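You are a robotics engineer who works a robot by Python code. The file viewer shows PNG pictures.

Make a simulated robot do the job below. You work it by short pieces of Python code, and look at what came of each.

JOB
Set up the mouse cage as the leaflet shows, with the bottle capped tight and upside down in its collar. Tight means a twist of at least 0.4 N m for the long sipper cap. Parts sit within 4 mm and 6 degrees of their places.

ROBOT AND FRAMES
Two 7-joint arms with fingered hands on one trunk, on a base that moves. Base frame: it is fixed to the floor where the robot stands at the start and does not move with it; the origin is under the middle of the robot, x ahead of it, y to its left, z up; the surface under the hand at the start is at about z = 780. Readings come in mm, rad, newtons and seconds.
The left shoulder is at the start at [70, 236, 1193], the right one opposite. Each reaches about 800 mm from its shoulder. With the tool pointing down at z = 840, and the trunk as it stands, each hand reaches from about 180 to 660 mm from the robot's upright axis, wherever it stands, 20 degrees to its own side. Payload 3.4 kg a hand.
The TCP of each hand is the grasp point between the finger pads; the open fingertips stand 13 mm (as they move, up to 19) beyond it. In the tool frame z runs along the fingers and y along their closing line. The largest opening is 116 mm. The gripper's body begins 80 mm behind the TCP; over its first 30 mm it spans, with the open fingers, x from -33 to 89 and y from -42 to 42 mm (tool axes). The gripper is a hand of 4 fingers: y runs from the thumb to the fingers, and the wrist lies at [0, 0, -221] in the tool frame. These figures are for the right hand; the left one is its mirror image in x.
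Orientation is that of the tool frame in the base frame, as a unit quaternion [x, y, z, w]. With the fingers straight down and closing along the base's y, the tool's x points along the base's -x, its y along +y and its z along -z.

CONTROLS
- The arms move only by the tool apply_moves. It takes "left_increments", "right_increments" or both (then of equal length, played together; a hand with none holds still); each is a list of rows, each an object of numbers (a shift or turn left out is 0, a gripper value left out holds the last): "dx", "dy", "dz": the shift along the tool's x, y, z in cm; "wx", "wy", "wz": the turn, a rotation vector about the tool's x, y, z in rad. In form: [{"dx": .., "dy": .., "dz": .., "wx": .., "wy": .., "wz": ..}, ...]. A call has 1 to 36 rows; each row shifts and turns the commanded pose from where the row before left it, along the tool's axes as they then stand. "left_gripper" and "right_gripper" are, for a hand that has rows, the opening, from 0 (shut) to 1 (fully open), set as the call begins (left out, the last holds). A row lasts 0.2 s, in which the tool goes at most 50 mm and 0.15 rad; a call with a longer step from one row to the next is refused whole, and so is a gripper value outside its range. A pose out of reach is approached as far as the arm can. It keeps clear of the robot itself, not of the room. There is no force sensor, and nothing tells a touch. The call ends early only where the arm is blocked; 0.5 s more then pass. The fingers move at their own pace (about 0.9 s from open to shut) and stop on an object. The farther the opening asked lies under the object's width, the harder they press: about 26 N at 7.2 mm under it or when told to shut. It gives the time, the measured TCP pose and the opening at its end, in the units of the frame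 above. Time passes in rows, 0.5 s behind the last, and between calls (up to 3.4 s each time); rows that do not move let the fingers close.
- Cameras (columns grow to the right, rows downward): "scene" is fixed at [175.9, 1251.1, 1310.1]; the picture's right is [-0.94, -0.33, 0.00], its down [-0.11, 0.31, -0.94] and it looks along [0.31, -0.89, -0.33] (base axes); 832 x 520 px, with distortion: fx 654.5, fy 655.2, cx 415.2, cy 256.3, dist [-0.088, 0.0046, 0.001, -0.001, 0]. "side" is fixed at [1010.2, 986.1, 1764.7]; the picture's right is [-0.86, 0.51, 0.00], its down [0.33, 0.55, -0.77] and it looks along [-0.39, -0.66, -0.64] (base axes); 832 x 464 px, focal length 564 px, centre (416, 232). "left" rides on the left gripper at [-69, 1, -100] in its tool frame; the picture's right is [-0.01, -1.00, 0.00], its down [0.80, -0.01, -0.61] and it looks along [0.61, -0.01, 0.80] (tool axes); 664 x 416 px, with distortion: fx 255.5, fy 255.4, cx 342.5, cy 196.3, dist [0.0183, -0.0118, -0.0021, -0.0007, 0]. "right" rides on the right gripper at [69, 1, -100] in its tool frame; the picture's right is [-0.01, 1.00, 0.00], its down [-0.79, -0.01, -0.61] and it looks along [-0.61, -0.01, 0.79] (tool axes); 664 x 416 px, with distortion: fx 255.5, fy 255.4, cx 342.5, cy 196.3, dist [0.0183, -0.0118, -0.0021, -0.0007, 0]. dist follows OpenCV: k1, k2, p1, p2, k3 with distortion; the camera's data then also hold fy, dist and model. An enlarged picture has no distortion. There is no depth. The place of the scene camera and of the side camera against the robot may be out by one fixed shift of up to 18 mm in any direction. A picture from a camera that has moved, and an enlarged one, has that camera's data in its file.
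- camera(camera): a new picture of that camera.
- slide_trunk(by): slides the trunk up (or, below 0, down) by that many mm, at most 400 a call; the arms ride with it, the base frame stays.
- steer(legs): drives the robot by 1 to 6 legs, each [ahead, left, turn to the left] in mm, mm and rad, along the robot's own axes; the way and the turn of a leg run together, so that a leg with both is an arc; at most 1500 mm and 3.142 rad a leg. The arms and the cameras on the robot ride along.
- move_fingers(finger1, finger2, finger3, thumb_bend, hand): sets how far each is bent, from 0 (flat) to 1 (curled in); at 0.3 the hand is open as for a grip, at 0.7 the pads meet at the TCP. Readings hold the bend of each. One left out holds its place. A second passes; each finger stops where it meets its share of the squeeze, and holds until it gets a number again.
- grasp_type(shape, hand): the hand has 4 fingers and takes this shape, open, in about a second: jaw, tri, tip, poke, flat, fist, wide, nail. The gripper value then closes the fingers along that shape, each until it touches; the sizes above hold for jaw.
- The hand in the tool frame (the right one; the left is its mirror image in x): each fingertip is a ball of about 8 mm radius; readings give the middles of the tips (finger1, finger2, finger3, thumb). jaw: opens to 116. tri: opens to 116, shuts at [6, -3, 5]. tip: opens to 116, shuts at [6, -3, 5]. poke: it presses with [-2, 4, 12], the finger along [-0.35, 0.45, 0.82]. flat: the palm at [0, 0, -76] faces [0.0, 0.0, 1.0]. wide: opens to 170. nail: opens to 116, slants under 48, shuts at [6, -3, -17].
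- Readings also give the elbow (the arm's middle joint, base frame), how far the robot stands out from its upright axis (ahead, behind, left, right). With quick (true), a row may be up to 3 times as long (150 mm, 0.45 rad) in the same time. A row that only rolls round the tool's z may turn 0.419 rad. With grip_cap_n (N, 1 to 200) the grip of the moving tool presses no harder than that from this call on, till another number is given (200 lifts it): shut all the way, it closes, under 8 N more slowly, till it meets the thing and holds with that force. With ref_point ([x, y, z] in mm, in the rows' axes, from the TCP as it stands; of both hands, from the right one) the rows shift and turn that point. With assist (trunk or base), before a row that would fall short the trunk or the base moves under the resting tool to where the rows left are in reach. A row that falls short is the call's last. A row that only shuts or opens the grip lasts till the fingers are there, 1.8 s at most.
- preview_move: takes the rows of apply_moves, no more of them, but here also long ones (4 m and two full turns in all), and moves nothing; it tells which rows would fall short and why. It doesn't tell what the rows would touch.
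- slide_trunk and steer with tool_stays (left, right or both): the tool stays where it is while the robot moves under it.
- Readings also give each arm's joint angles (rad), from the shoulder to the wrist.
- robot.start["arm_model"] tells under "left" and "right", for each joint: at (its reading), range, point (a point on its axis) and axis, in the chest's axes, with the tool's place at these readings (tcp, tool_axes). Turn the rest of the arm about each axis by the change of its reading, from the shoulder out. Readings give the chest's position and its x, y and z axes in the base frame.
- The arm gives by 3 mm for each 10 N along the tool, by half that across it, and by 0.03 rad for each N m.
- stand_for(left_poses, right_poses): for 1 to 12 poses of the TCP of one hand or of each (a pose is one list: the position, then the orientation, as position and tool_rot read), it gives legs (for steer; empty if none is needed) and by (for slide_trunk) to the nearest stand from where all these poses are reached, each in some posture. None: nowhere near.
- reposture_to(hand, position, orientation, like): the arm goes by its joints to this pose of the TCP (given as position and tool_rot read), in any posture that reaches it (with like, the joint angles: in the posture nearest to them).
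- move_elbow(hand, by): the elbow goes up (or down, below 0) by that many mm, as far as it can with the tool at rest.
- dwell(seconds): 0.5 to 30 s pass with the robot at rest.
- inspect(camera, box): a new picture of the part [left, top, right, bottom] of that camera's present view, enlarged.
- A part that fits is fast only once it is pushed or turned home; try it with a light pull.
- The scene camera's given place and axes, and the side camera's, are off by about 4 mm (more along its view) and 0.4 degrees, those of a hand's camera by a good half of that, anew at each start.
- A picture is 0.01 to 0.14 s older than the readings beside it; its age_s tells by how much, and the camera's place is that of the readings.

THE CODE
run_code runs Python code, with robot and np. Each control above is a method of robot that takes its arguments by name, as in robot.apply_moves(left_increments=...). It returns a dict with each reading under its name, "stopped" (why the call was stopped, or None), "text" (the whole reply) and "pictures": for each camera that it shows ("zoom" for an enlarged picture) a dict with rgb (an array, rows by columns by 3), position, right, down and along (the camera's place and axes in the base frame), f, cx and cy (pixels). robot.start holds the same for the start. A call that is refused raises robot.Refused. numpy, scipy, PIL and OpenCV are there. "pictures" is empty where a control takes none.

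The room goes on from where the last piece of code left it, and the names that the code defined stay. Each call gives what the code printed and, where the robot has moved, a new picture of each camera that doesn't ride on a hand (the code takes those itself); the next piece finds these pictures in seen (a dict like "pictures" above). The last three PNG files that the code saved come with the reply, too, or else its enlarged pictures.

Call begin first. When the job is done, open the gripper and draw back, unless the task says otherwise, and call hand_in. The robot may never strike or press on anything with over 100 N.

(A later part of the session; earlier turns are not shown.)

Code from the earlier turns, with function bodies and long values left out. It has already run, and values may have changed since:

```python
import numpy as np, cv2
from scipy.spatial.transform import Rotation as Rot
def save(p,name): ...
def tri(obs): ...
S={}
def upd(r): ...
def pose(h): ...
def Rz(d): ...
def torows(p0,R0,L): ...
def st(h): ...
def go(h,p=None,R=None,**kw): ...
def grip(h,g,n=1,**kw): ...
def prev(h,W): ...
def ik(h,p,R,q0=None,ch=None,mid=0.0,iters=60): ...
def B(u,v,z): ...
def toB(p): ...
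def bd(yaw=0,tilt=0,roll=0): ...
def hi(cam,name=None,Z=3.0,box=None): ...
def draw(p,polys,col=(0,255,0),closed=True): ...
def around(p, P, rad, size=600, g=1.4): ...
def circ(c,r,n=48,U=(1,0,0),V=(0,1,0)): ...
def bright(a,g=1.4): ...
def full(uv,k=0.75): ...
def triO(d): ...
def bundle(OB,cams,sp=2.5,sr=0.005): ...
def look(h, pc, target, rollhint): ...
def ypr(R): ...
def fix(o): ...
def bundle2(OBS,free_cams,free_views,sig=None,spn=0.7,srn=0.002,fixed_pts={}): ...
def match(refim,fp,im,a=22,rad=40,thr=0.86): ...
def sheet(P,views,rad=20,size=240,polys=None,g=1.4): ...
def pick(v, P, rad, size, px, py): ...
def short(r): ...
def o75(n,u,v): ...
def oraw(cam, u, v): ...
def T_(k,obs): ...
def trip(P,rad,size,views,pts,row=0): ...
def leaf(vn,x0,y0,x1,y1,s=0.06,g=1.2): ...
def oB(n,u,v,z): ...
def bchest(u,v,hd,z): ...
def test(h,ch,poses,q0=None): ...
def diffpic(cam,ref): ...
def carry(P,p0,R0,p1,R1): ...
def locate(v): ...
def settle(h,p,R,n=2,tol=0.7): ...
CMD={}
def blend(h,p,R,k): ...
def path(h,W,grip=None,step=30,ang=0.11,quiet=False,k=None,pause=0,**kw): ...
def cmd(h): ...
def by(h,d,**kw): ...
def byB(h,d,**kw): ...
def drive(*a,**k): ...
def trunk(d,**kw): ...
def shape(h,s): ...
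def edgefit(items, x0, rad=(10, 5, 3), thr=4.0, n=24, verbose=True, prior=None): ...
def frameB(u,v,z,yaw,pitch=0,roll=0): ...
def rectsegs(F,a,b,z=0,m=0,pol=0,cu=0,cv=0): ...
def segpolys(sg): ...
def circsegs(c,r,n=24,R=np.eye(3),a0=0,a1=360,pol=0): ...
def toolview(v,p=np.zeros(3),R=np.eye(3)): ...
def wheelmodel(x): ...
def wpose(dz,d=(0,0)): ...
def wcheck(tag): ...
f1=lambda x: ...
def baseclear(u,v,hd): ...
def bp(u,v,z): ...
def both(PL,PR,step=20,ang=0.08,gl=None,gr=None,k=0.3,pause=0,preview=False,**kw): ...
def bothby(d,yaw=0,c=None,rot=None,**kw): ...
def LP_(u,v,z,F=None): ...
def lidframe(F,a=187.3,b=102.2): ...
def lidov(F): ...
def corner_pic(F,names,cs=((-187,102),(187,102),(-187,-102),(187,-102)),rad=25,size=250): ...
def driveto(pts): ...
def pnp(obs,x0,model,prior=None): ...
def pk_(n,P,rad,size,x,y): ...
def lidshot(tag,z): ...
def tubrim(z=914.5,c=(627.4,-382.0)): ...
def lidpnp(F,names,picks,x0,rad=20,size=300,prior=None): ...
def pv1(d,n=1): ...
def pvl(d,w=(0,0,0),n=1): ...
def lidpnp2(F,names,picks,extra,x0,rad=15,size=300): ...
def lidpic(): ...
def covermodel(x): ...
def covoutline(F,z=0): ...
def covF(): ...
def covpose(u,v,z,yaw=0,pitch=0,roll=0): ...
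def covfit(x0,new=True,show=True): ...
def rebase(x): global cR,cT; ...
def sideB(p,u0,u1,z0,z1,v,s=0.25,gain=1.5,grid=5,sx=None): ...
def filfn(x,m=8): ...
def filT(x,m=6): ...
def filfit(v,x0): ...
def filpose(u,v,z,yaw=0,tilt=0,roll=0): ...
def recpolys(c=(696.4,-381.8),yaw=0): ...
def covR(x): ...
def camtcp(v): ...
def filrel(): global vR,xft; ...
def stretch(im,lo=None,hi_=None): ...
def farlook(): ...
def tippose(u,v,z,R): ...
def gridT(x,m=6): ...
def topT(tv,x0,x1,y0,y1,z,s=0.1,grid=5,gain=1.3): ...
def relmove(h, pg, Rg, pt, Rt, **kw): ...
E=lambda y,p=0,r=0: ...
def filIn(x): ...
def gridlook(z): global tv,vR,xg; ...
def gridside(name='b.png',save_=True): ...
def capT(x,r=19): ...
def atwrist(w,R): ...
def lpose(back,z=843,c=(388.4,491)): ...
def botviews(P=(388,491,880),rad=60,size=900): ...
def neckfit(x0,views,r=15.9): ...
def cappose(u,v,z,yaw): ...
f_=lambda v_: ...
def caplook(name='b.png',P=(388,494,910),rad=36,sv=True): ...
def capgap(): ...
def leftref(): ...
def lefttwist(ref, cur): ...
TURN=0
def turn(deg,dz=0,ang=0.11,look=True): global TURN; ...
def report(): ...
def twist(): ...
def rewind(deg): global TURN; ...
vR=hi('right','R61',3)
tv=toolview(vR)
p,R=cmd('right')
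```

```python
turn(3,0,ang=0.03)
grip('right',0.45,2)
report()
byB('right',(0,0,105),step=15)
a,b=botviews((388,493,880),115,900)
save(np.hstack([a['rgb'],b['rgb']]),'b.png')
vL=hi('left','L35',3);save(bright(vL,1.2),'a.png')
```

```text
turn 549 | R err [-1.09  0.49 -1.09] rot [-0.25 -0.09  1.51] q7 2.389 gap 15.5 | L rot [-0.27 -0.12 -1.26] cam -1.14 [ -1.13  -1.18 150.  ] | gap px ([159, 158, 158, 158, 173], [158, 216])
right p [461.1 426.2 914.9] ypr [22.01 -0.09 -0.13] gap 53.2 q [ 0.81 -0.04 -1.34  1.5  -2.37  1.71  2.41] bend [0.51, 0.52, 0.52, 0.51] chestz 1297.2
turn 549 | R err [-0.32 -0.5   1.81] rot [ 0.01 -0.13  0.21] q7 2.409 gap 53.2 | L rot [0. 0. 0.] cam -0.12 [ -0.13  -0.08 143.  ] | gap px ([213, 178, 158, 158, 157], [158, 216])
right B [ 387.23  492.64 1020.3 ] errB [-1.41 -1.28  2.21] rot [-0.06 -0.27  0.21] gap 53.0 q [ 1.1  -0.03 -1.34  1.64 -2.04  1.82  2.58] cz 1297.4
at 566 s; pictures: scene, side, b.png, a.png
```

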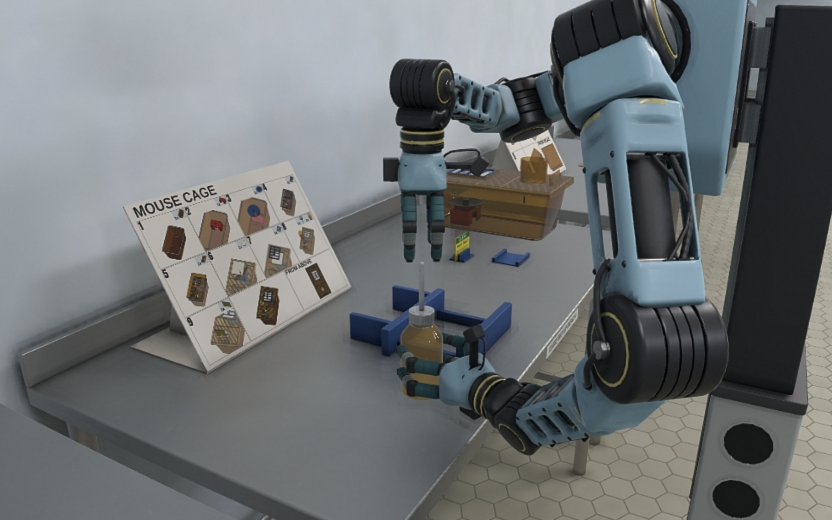

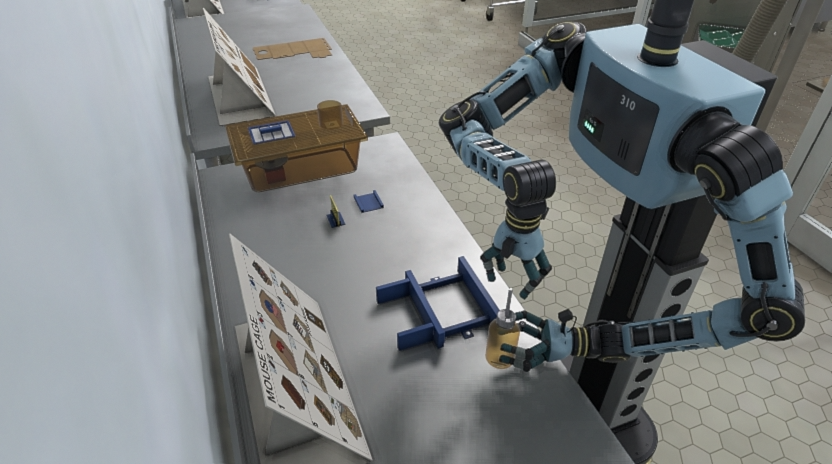

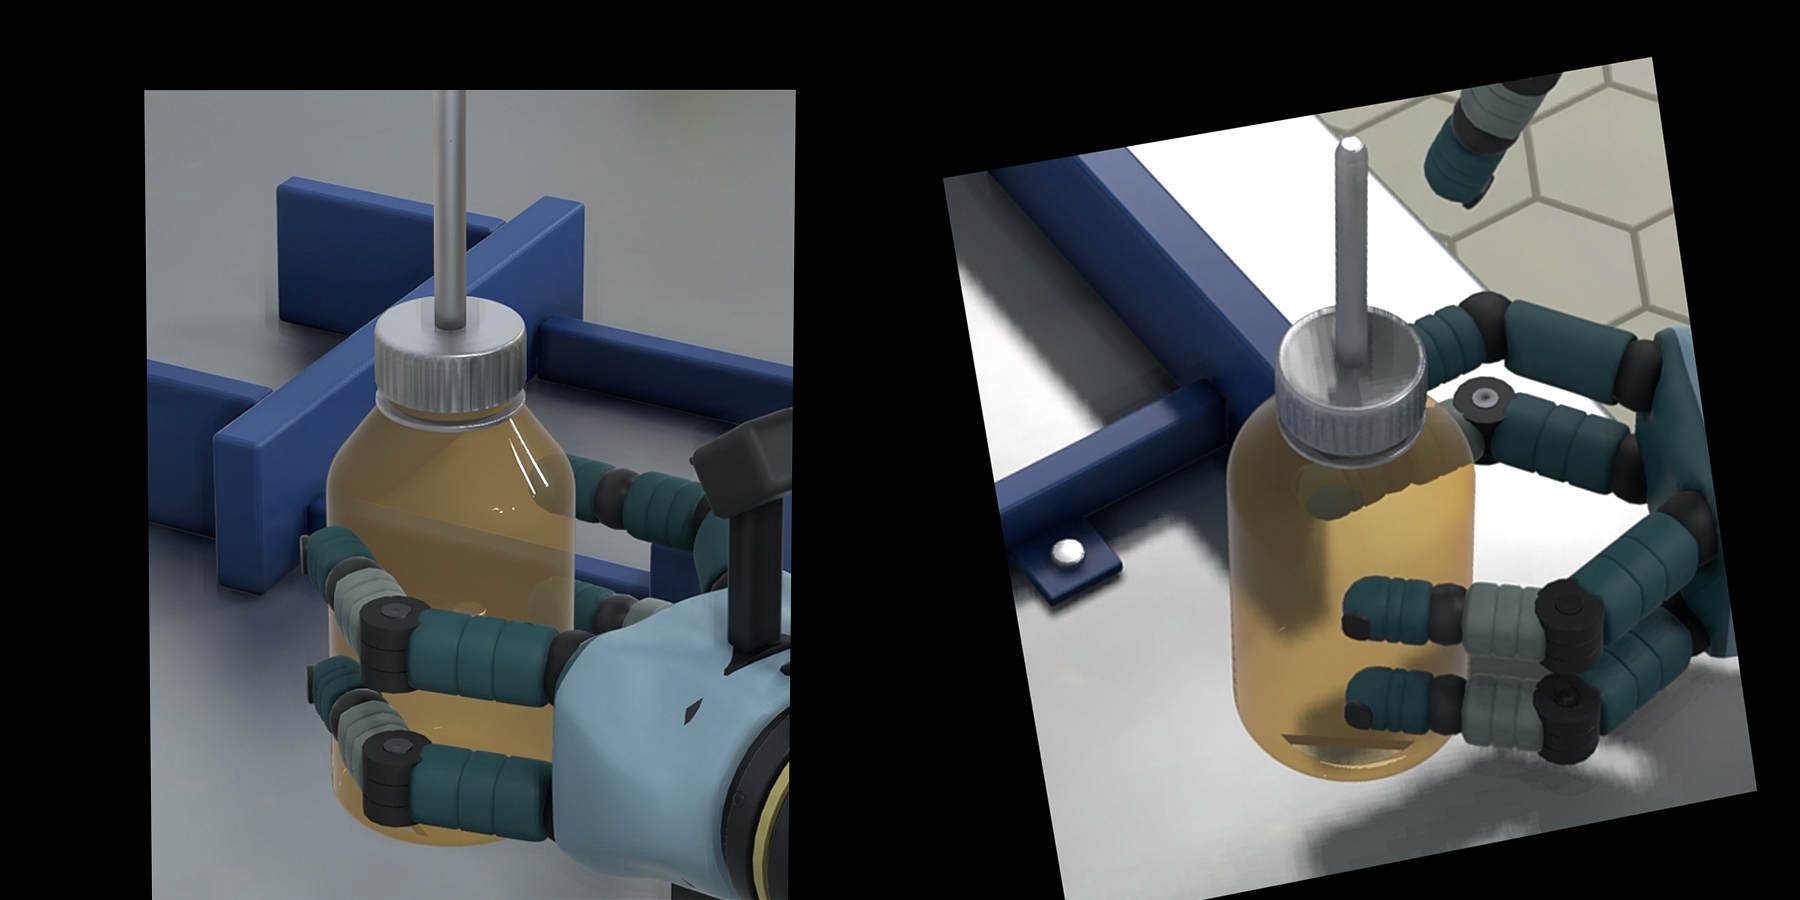

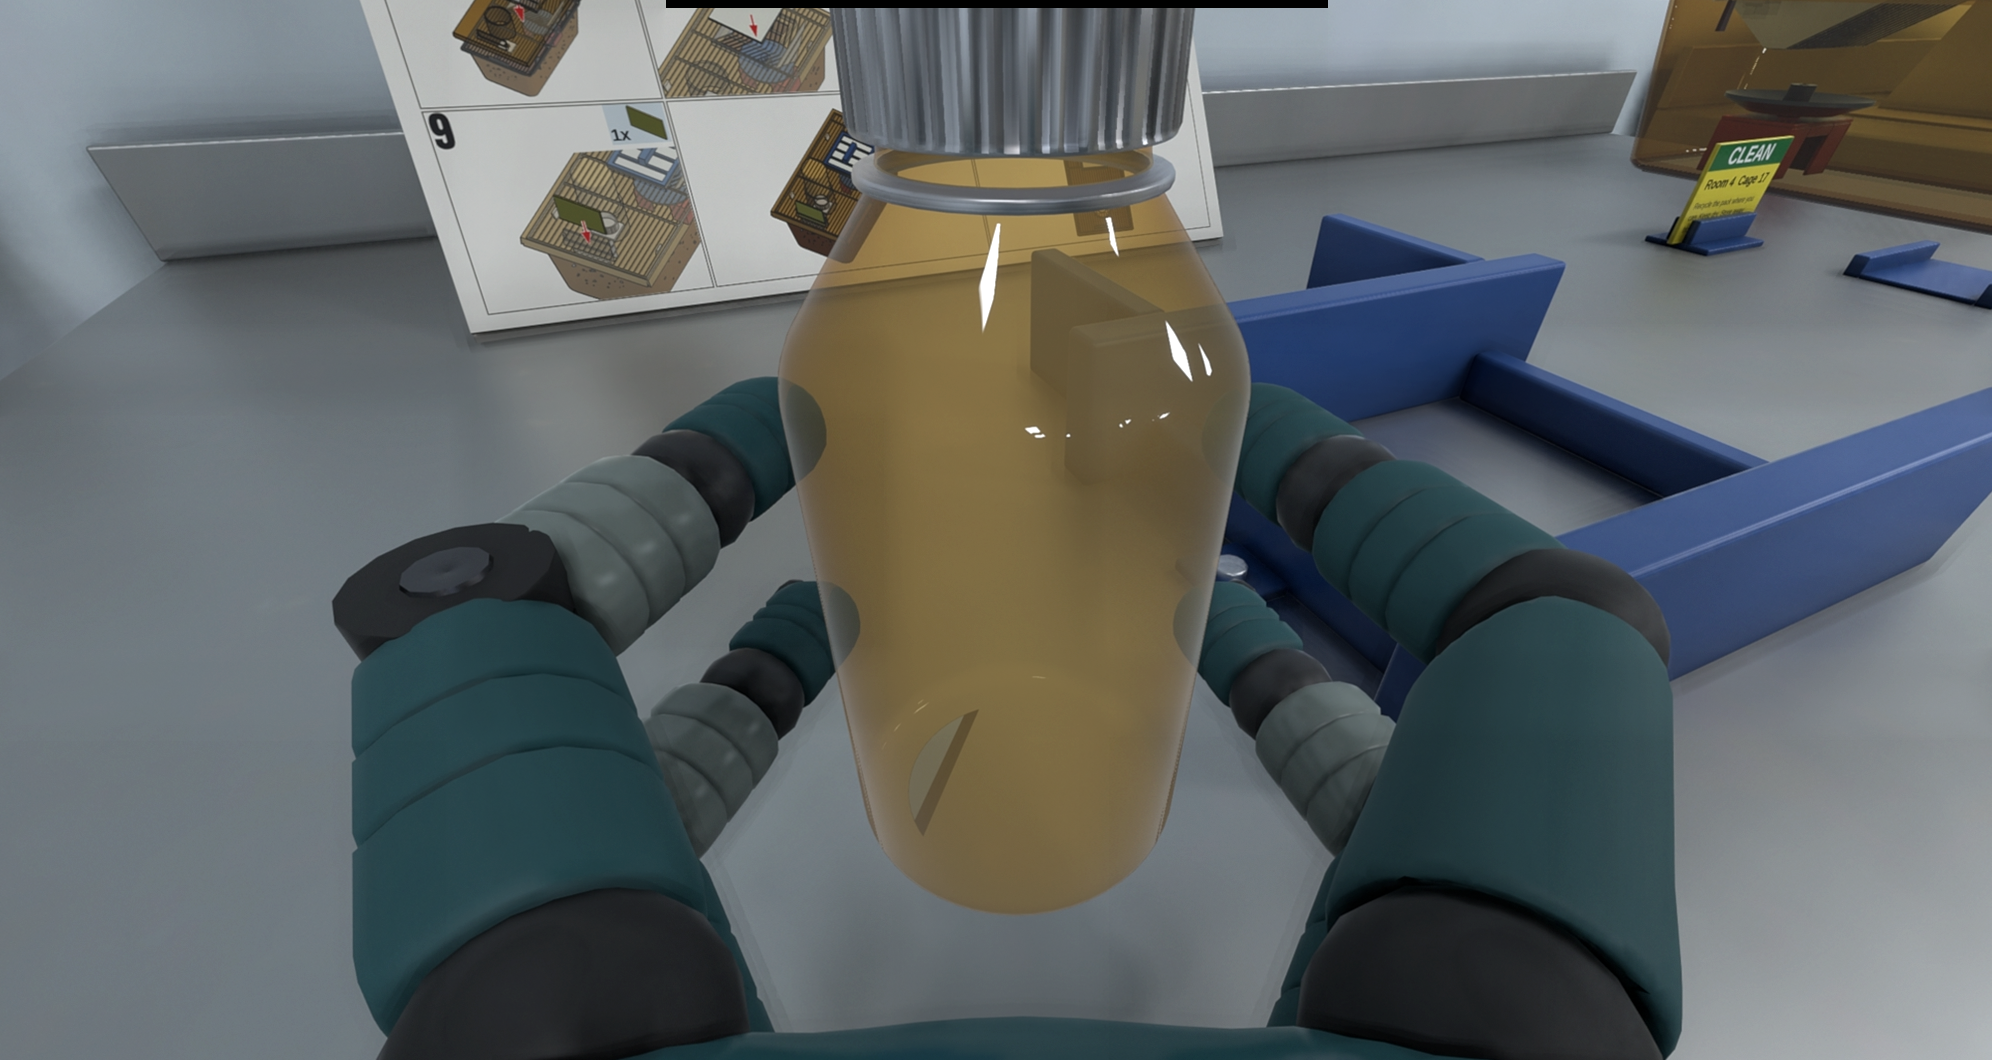

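```python
path('right',[(B(420,420,1045),bd(60)),(B(480,220,1045),bd(120))],step=35,ang=0.115,grip=0.85)
byB('left',(0,0,25),step=8)
trunk(100)
RL0=bd(-25,-90)
PH=B(410,470,1010)
W=[(PH,RL0)]+[(PH,RL0@Rz(a_)) for a_ in (60,120,180)]
prev('left',W)
q=None
for p,R in W:
    q,e,a_=ik('left',p,R,q0=q,mid=0.0);print(q,round(e,1),round(a_,1))
```

```text
right B [ 480.01  222.27 1045.7 ] errB [0.01 2.27 0.7 ] rot [-0.15 -0.05 -0.27] gap 97.6 q [ 1.3   0.85 -1.35  1.93 -1.74  1.65  0.53] cz 1296.5
left B [383.97 491.52 869.2 ] errB [-0.32 -1.25  0.54] rot [ 0.03 -0.08 -0.03] gap 54.7 q [-0.47  0.52 -0.68  1.65 -2.48 -0.68 -2.05] cz 1296.5
chest [102.1, 385.7, 1396.2]
left hand would fall short: row 3, 4 (row 3: joint 5, 7 at its end (1 is at the shoulder); short by 2.0 mm and 0.908 rad; another posture of the arm reaches the last pose; with assist the robot looks for a place from which the rows are in reach)
left fingertips at the last pose, as now bent (base frame): [[462.0, 367.0, 991.0], [462.0, 367.0, 1029.0], [502.0, 427.0, 1028.0], [501.0, 426.0, 990.0]]
[-0.46  0.48 -0.65  1.79 -2.4  -0.53 -2.17] 0.0 0.0
[-0.56  0.34 -0.49  1.79 -2.78 -0.45 -2.95] 0.0 0.0
[-0.17  0.96 -0.63  1.95 -2.84 -0.17 -2.98] 90.6 29.7
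[ 1.59 -0.32 -2.55  2.14 -2.84  1.99 -2.03] 113.4 21.0
at 574 s; pictures: scene, side
```

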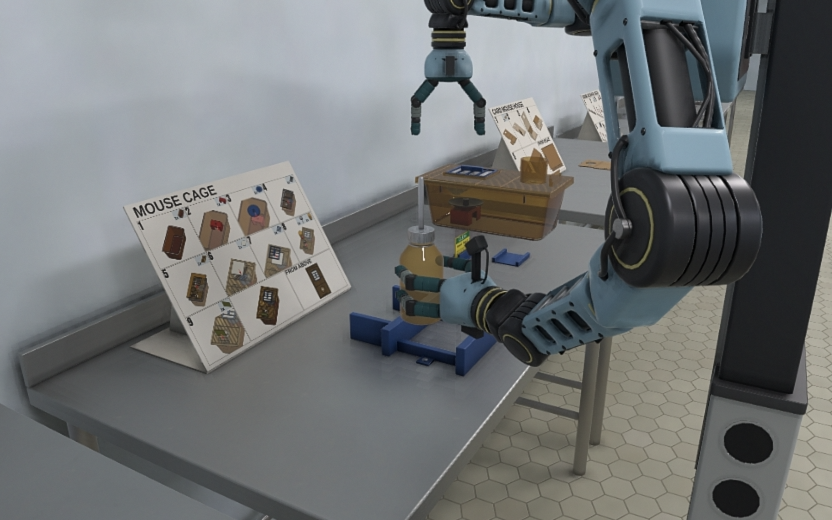

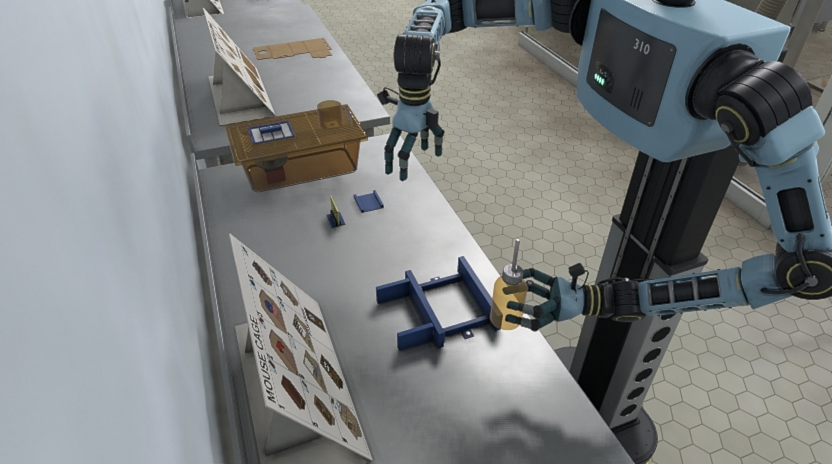

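```python
W=[(PH,RL0)]+[(PH,RL0@Rz(-a_)) for a_ in (60,120,180)]
r=prev('left',W)
if 'every row' in r['text']:
    path('left',W[:1],step=15)
    path('left',W[1:],ang=0.08)
    vs=hi('scene','sc_inv',4,[340,120,520,360]);vd=hi('side','sd_inv',4,[440,200,600,360])
    a=around(vs,B(414,468,970),125,900,1.3);b=around(vd,B(414,468,970),125,900,1.3)
    save(np.hstack([a['rgb'],b['rgb']]),'b.png')
    vL=hi('left','L36',3);save(bright(vL,1.2),'a.png')
```

```text
every row is in reach
left fingertips at the last pose, as now bent (base frame): [[462.0, 367.0, 991.0], [462.0, 367.0, 1029.0], [502.0, 427.0, 1028.0], [501.0, 426.0, 990.0]]
left B [ 410.88  470.69 1011.1 ] errB [0.88 0.69 1.1 ] rot [-0.05  0.25  0.26] gap 54.1 q [-0.48  0.48 -0.64  1.81 -2.4  -0.53 -2.18] cz 1396.3
left B [ 410.6   470.54 1011.5 ] errB [0.6  0.54 1.5 ] rot [-0.   -0.   -0.16] gap 54.2 q [-0.14  0.72 -1.1   1.81 -1.88 -0.81  0.68] cz 1396.3
at 585 s; pictures: scene, side, b.png, a.png
```

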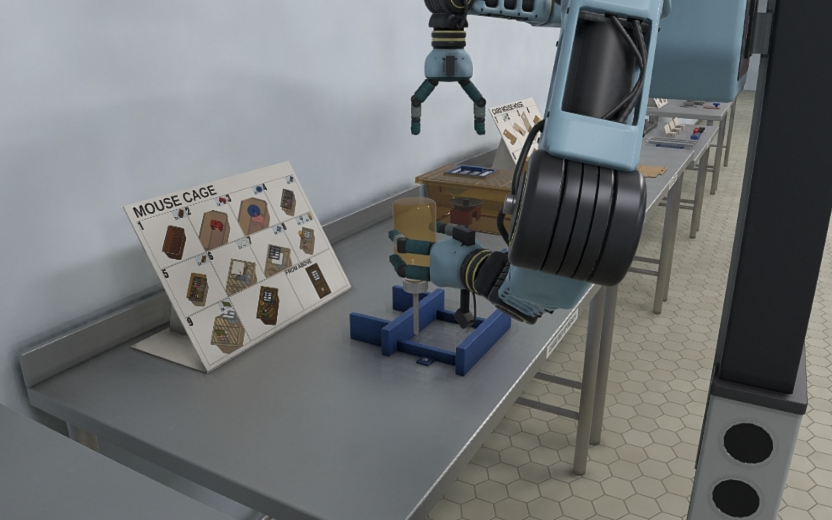

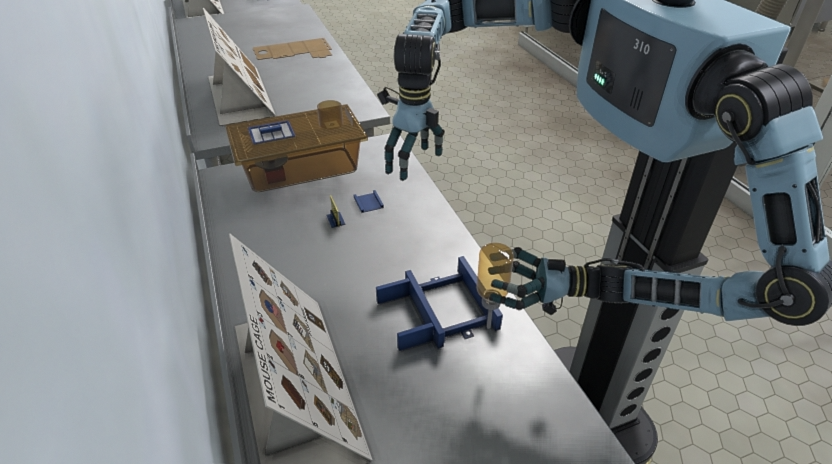

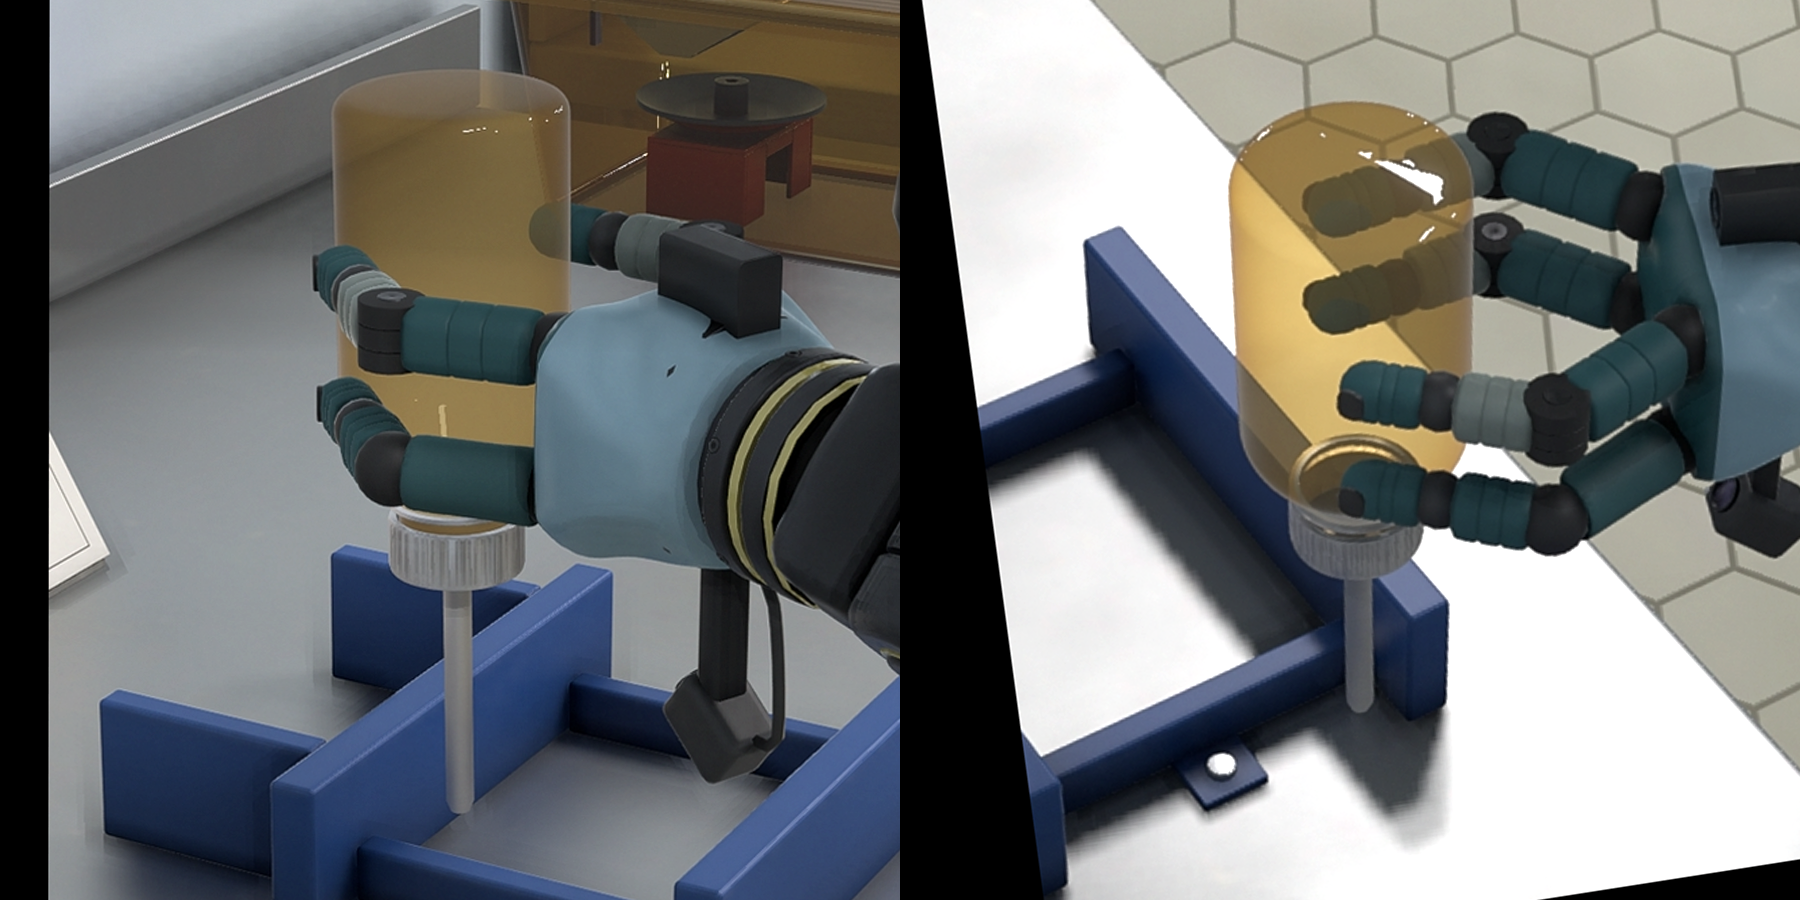

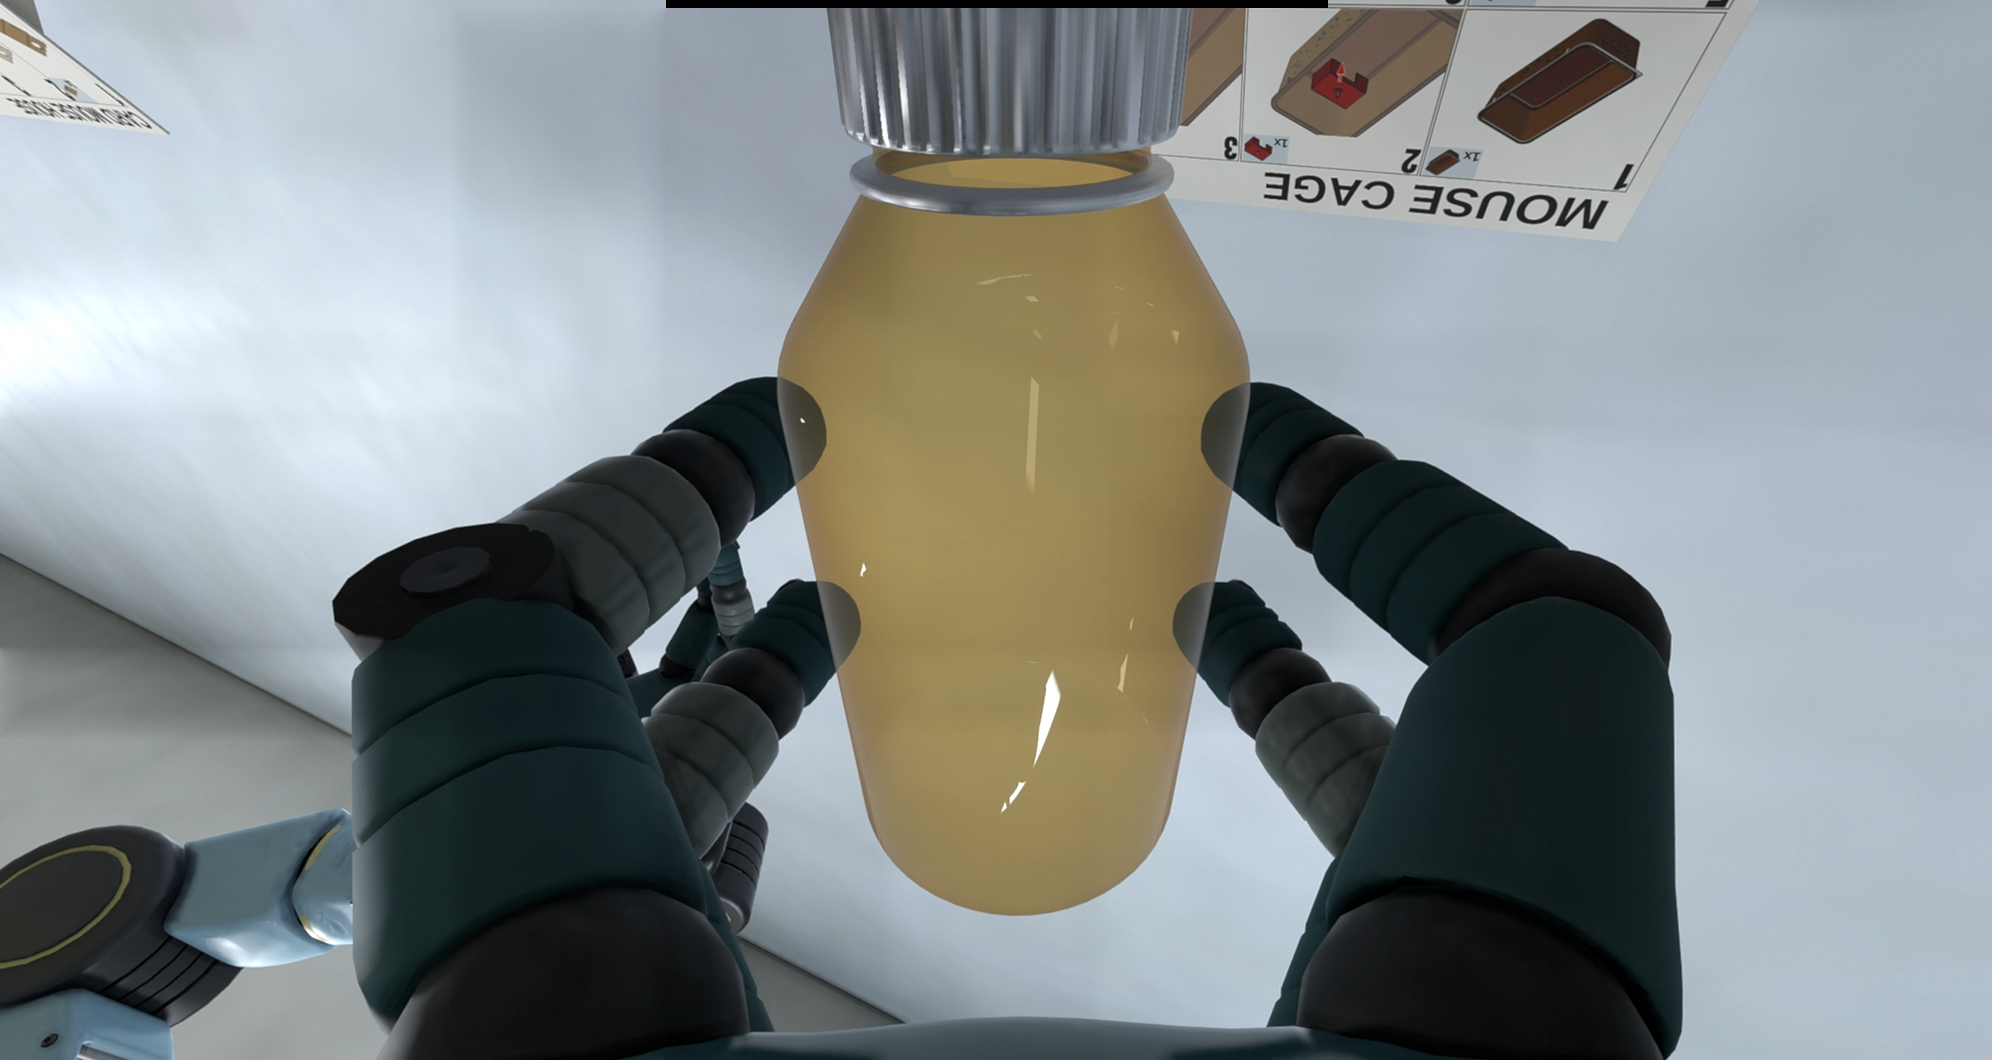

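```python
def silh(view,P0,P1,r):
    o=np.array(view['position'],float);ax=(P1-P0)/np.linalg.norm(P1-P0);w=o-P0;w=w-ax*(w@ax);D=np.linalg.norm(w);w/=D;n=np.cross(ax,w)
    c=r/D;s_=np.sqrt(1-c*c)
    return [(P0+r*(c*w+sg*s_*n),P1+r*(c*w+sg*s_*n),0) for sg in(1,-1)]
def botaxis(x,zt):   # x: u,v of the base (top), u,v of tube end
    T=B(x[0],x[1],zt);Ed=B(x[2],x[3],zt-208.5);return T,(Ed-T)/np.linalg.norm(Ed-T)
def botfn(view,zt,parts=((12,36,32),(145,204,4))):
    def fn(x):
        T,ax=botaxis(x,zt);o=[]
        for a0,a1,r in parts:o+=silh(view,T+ax*a0,T+ax*a1,r)
        return o
    return fn
X,e=tri([(a,451,98),(b,451,178)]);print(toB(X),e);X2,e=tri([(a,460,810),(b,460,706)]);print(toB(X2),e)
zt=1074.5
xb=edgefit([(v_,botfn(v_,zt)) for v_ in(a,b)],np.r_[toB(X)[:2],toB(X2)[:2]],rad=(8,4,2),thr=2)
T,ax=botaxis(xb,zt);print(toB(ax),np.degrees(np.arccos(-ax[2])))
save(np.hstack([draw(v_,segpolys(botfn(v_,zt)(xb))+[circ(T+ax*6,32),circ(T,25),circ(T+ax*133.5,18.7)])['rgb'] for v_ in(a,b)]),'b.png')
def alignR(ax,yaw):
    R=bd(yaw);z=R[:,2];w=np.cross(z,ax);return Rot.from_rotvec(w/np.linalg.norm(w)*np.arcsin(np.linalg.norm(w))).as_matrix()@R
RH=alignR(ax,155)
W=[(B(440,400,1150),bd(155)),(T-ax*40,RH),(T+ax*19,RH)]
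prev('right',W)
```

```text
[ 413.71  468.05 1070.54] [0.06 0.06]
[410.6  468.18 860.13] [0.02 0.02]
fit [413.94 468.1  410.8  468.12] n [96, 90] med 0.2567345842114971
[-0.02  0.   -1.  ] 0.8645490249968588
every row is in reach
right fingertips at the last pose, as now bent (base frame): [[465.0, 340.0, 1051.0], [433.0, 361.0, 1051.0], [496.0, 455.0, 1052.0], [528.0, 434.0, 1050.0]]
at 585 s; pictures: scene, side, b.png
```

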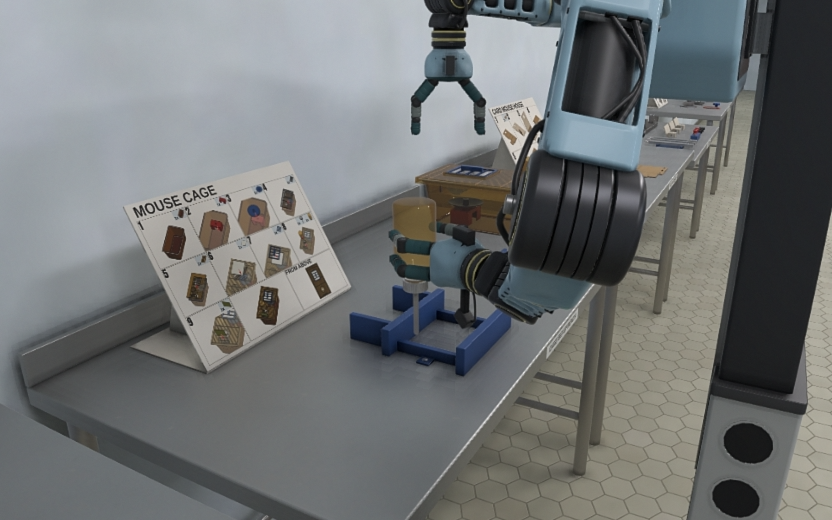

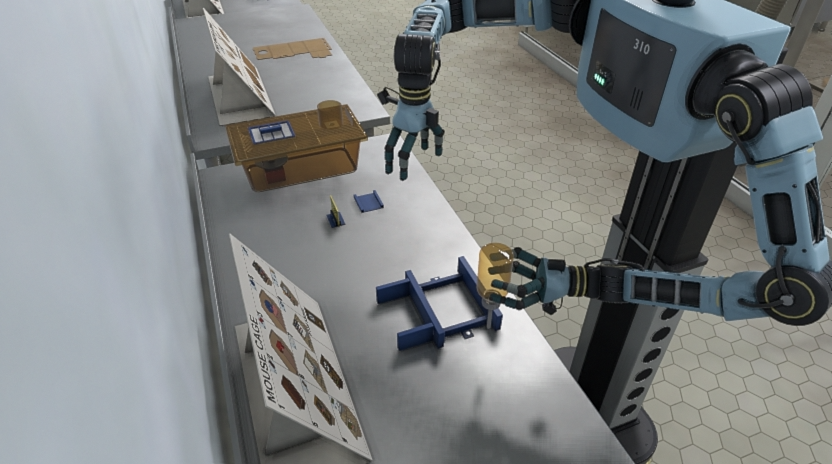

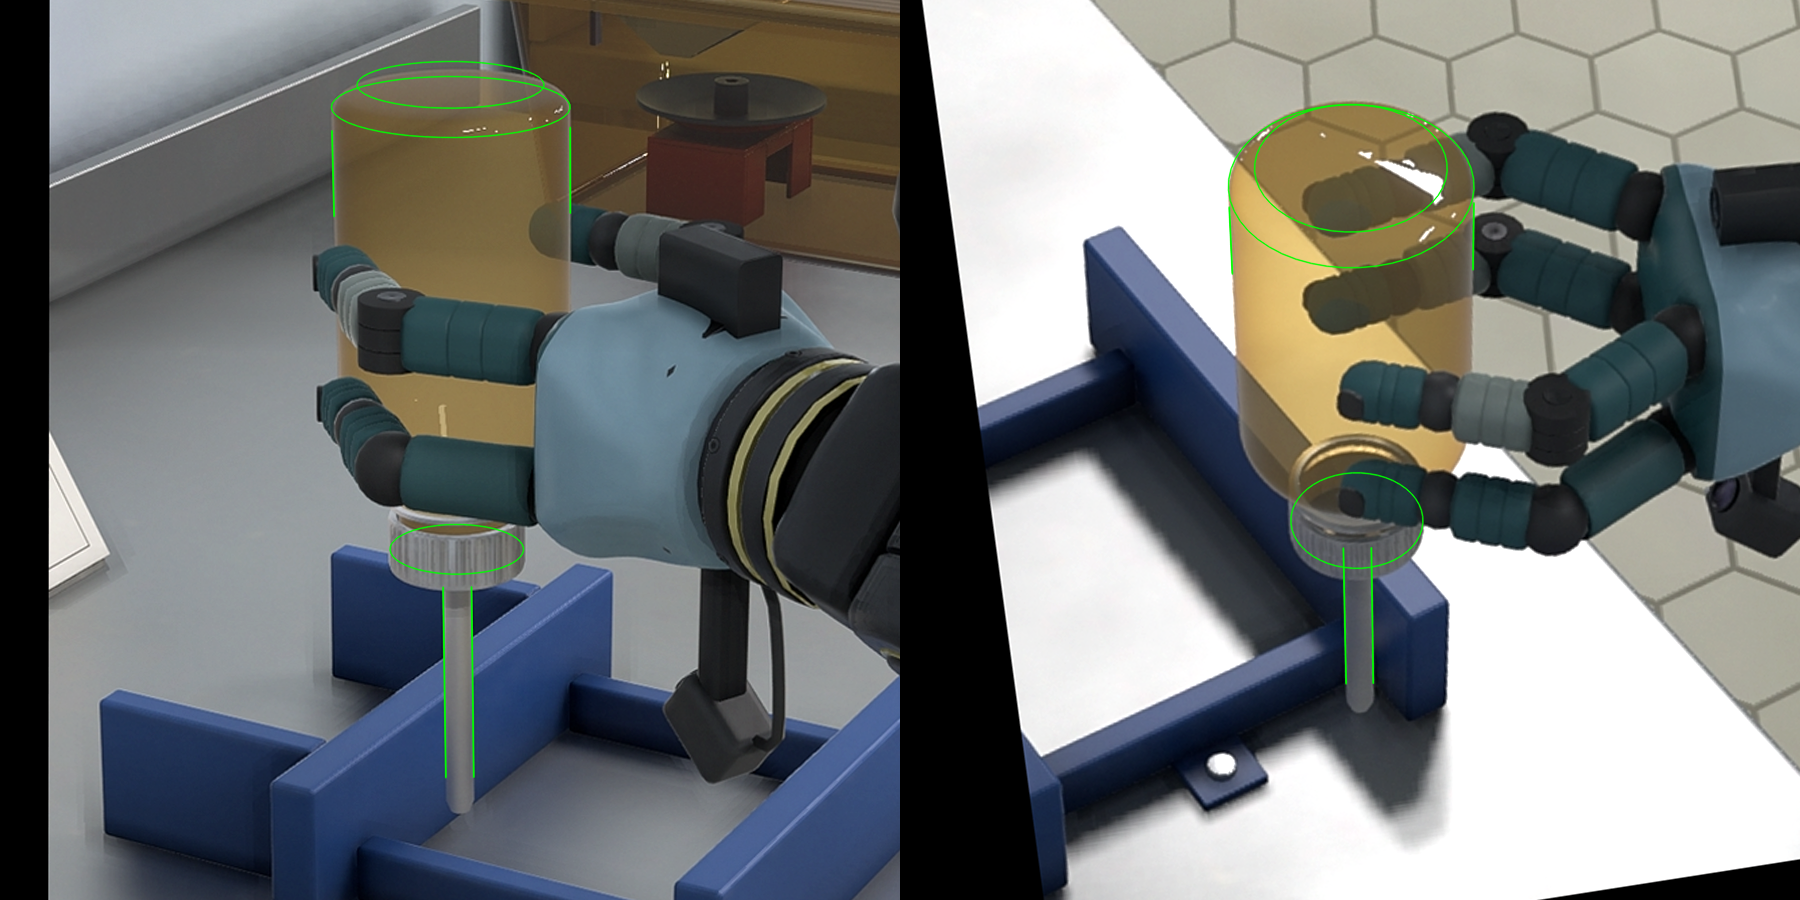

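```python
T=T+ax*2
path('right',[(B(440,400,1150),bd(155)),(T-ax*35,RH)],step=30,grip=0.72)
path('right',[(T+ax*15,RH)],step=8)
vR=hi('right','R62',3);tv=toolview(vR)
save(bright(vR,1.2),'a.png')
vs=hi('scene','sc_inv',4,[340,100,520,360]);vd=hi('side','sd_inv',4,[440,160,600,360])
a=around(vs,B(414,468,1040),90,900,1.3);b=around(vd,B(414,468,1040),90,900,1.3)
p,R=pose('right');tips=[p+R@t for t in np.array(S['right_fingertips'])]
save(np.hstack([draw(v_,[t[None] for t in tips]+segpolys(botfn(v_,zt)(xb)))['rgb'] for v_ in(a,b)]),'b.png')
```

```text
right B [ 411.73  468.5  1107.9 ] errB [-2.71  0.4   0.4 ] rot [0.12 0.04 0.22] gap 83.6 q [ 1.3   0.08 -1.52  1.63 -1.82  1.62  0.39] cz 1395.1
right B [ 413.3   468.85 1057.3 ] errB [-0.39  0.74 -0.2 ] rot [0.01 0.06 0.22] gap 83.7 q [ 1.23  0.08 -1.59  1.57 -1.89  1.52  0.37] cz 1395.1
at 590 s; pictures: scene, side, a.png, b.png
```

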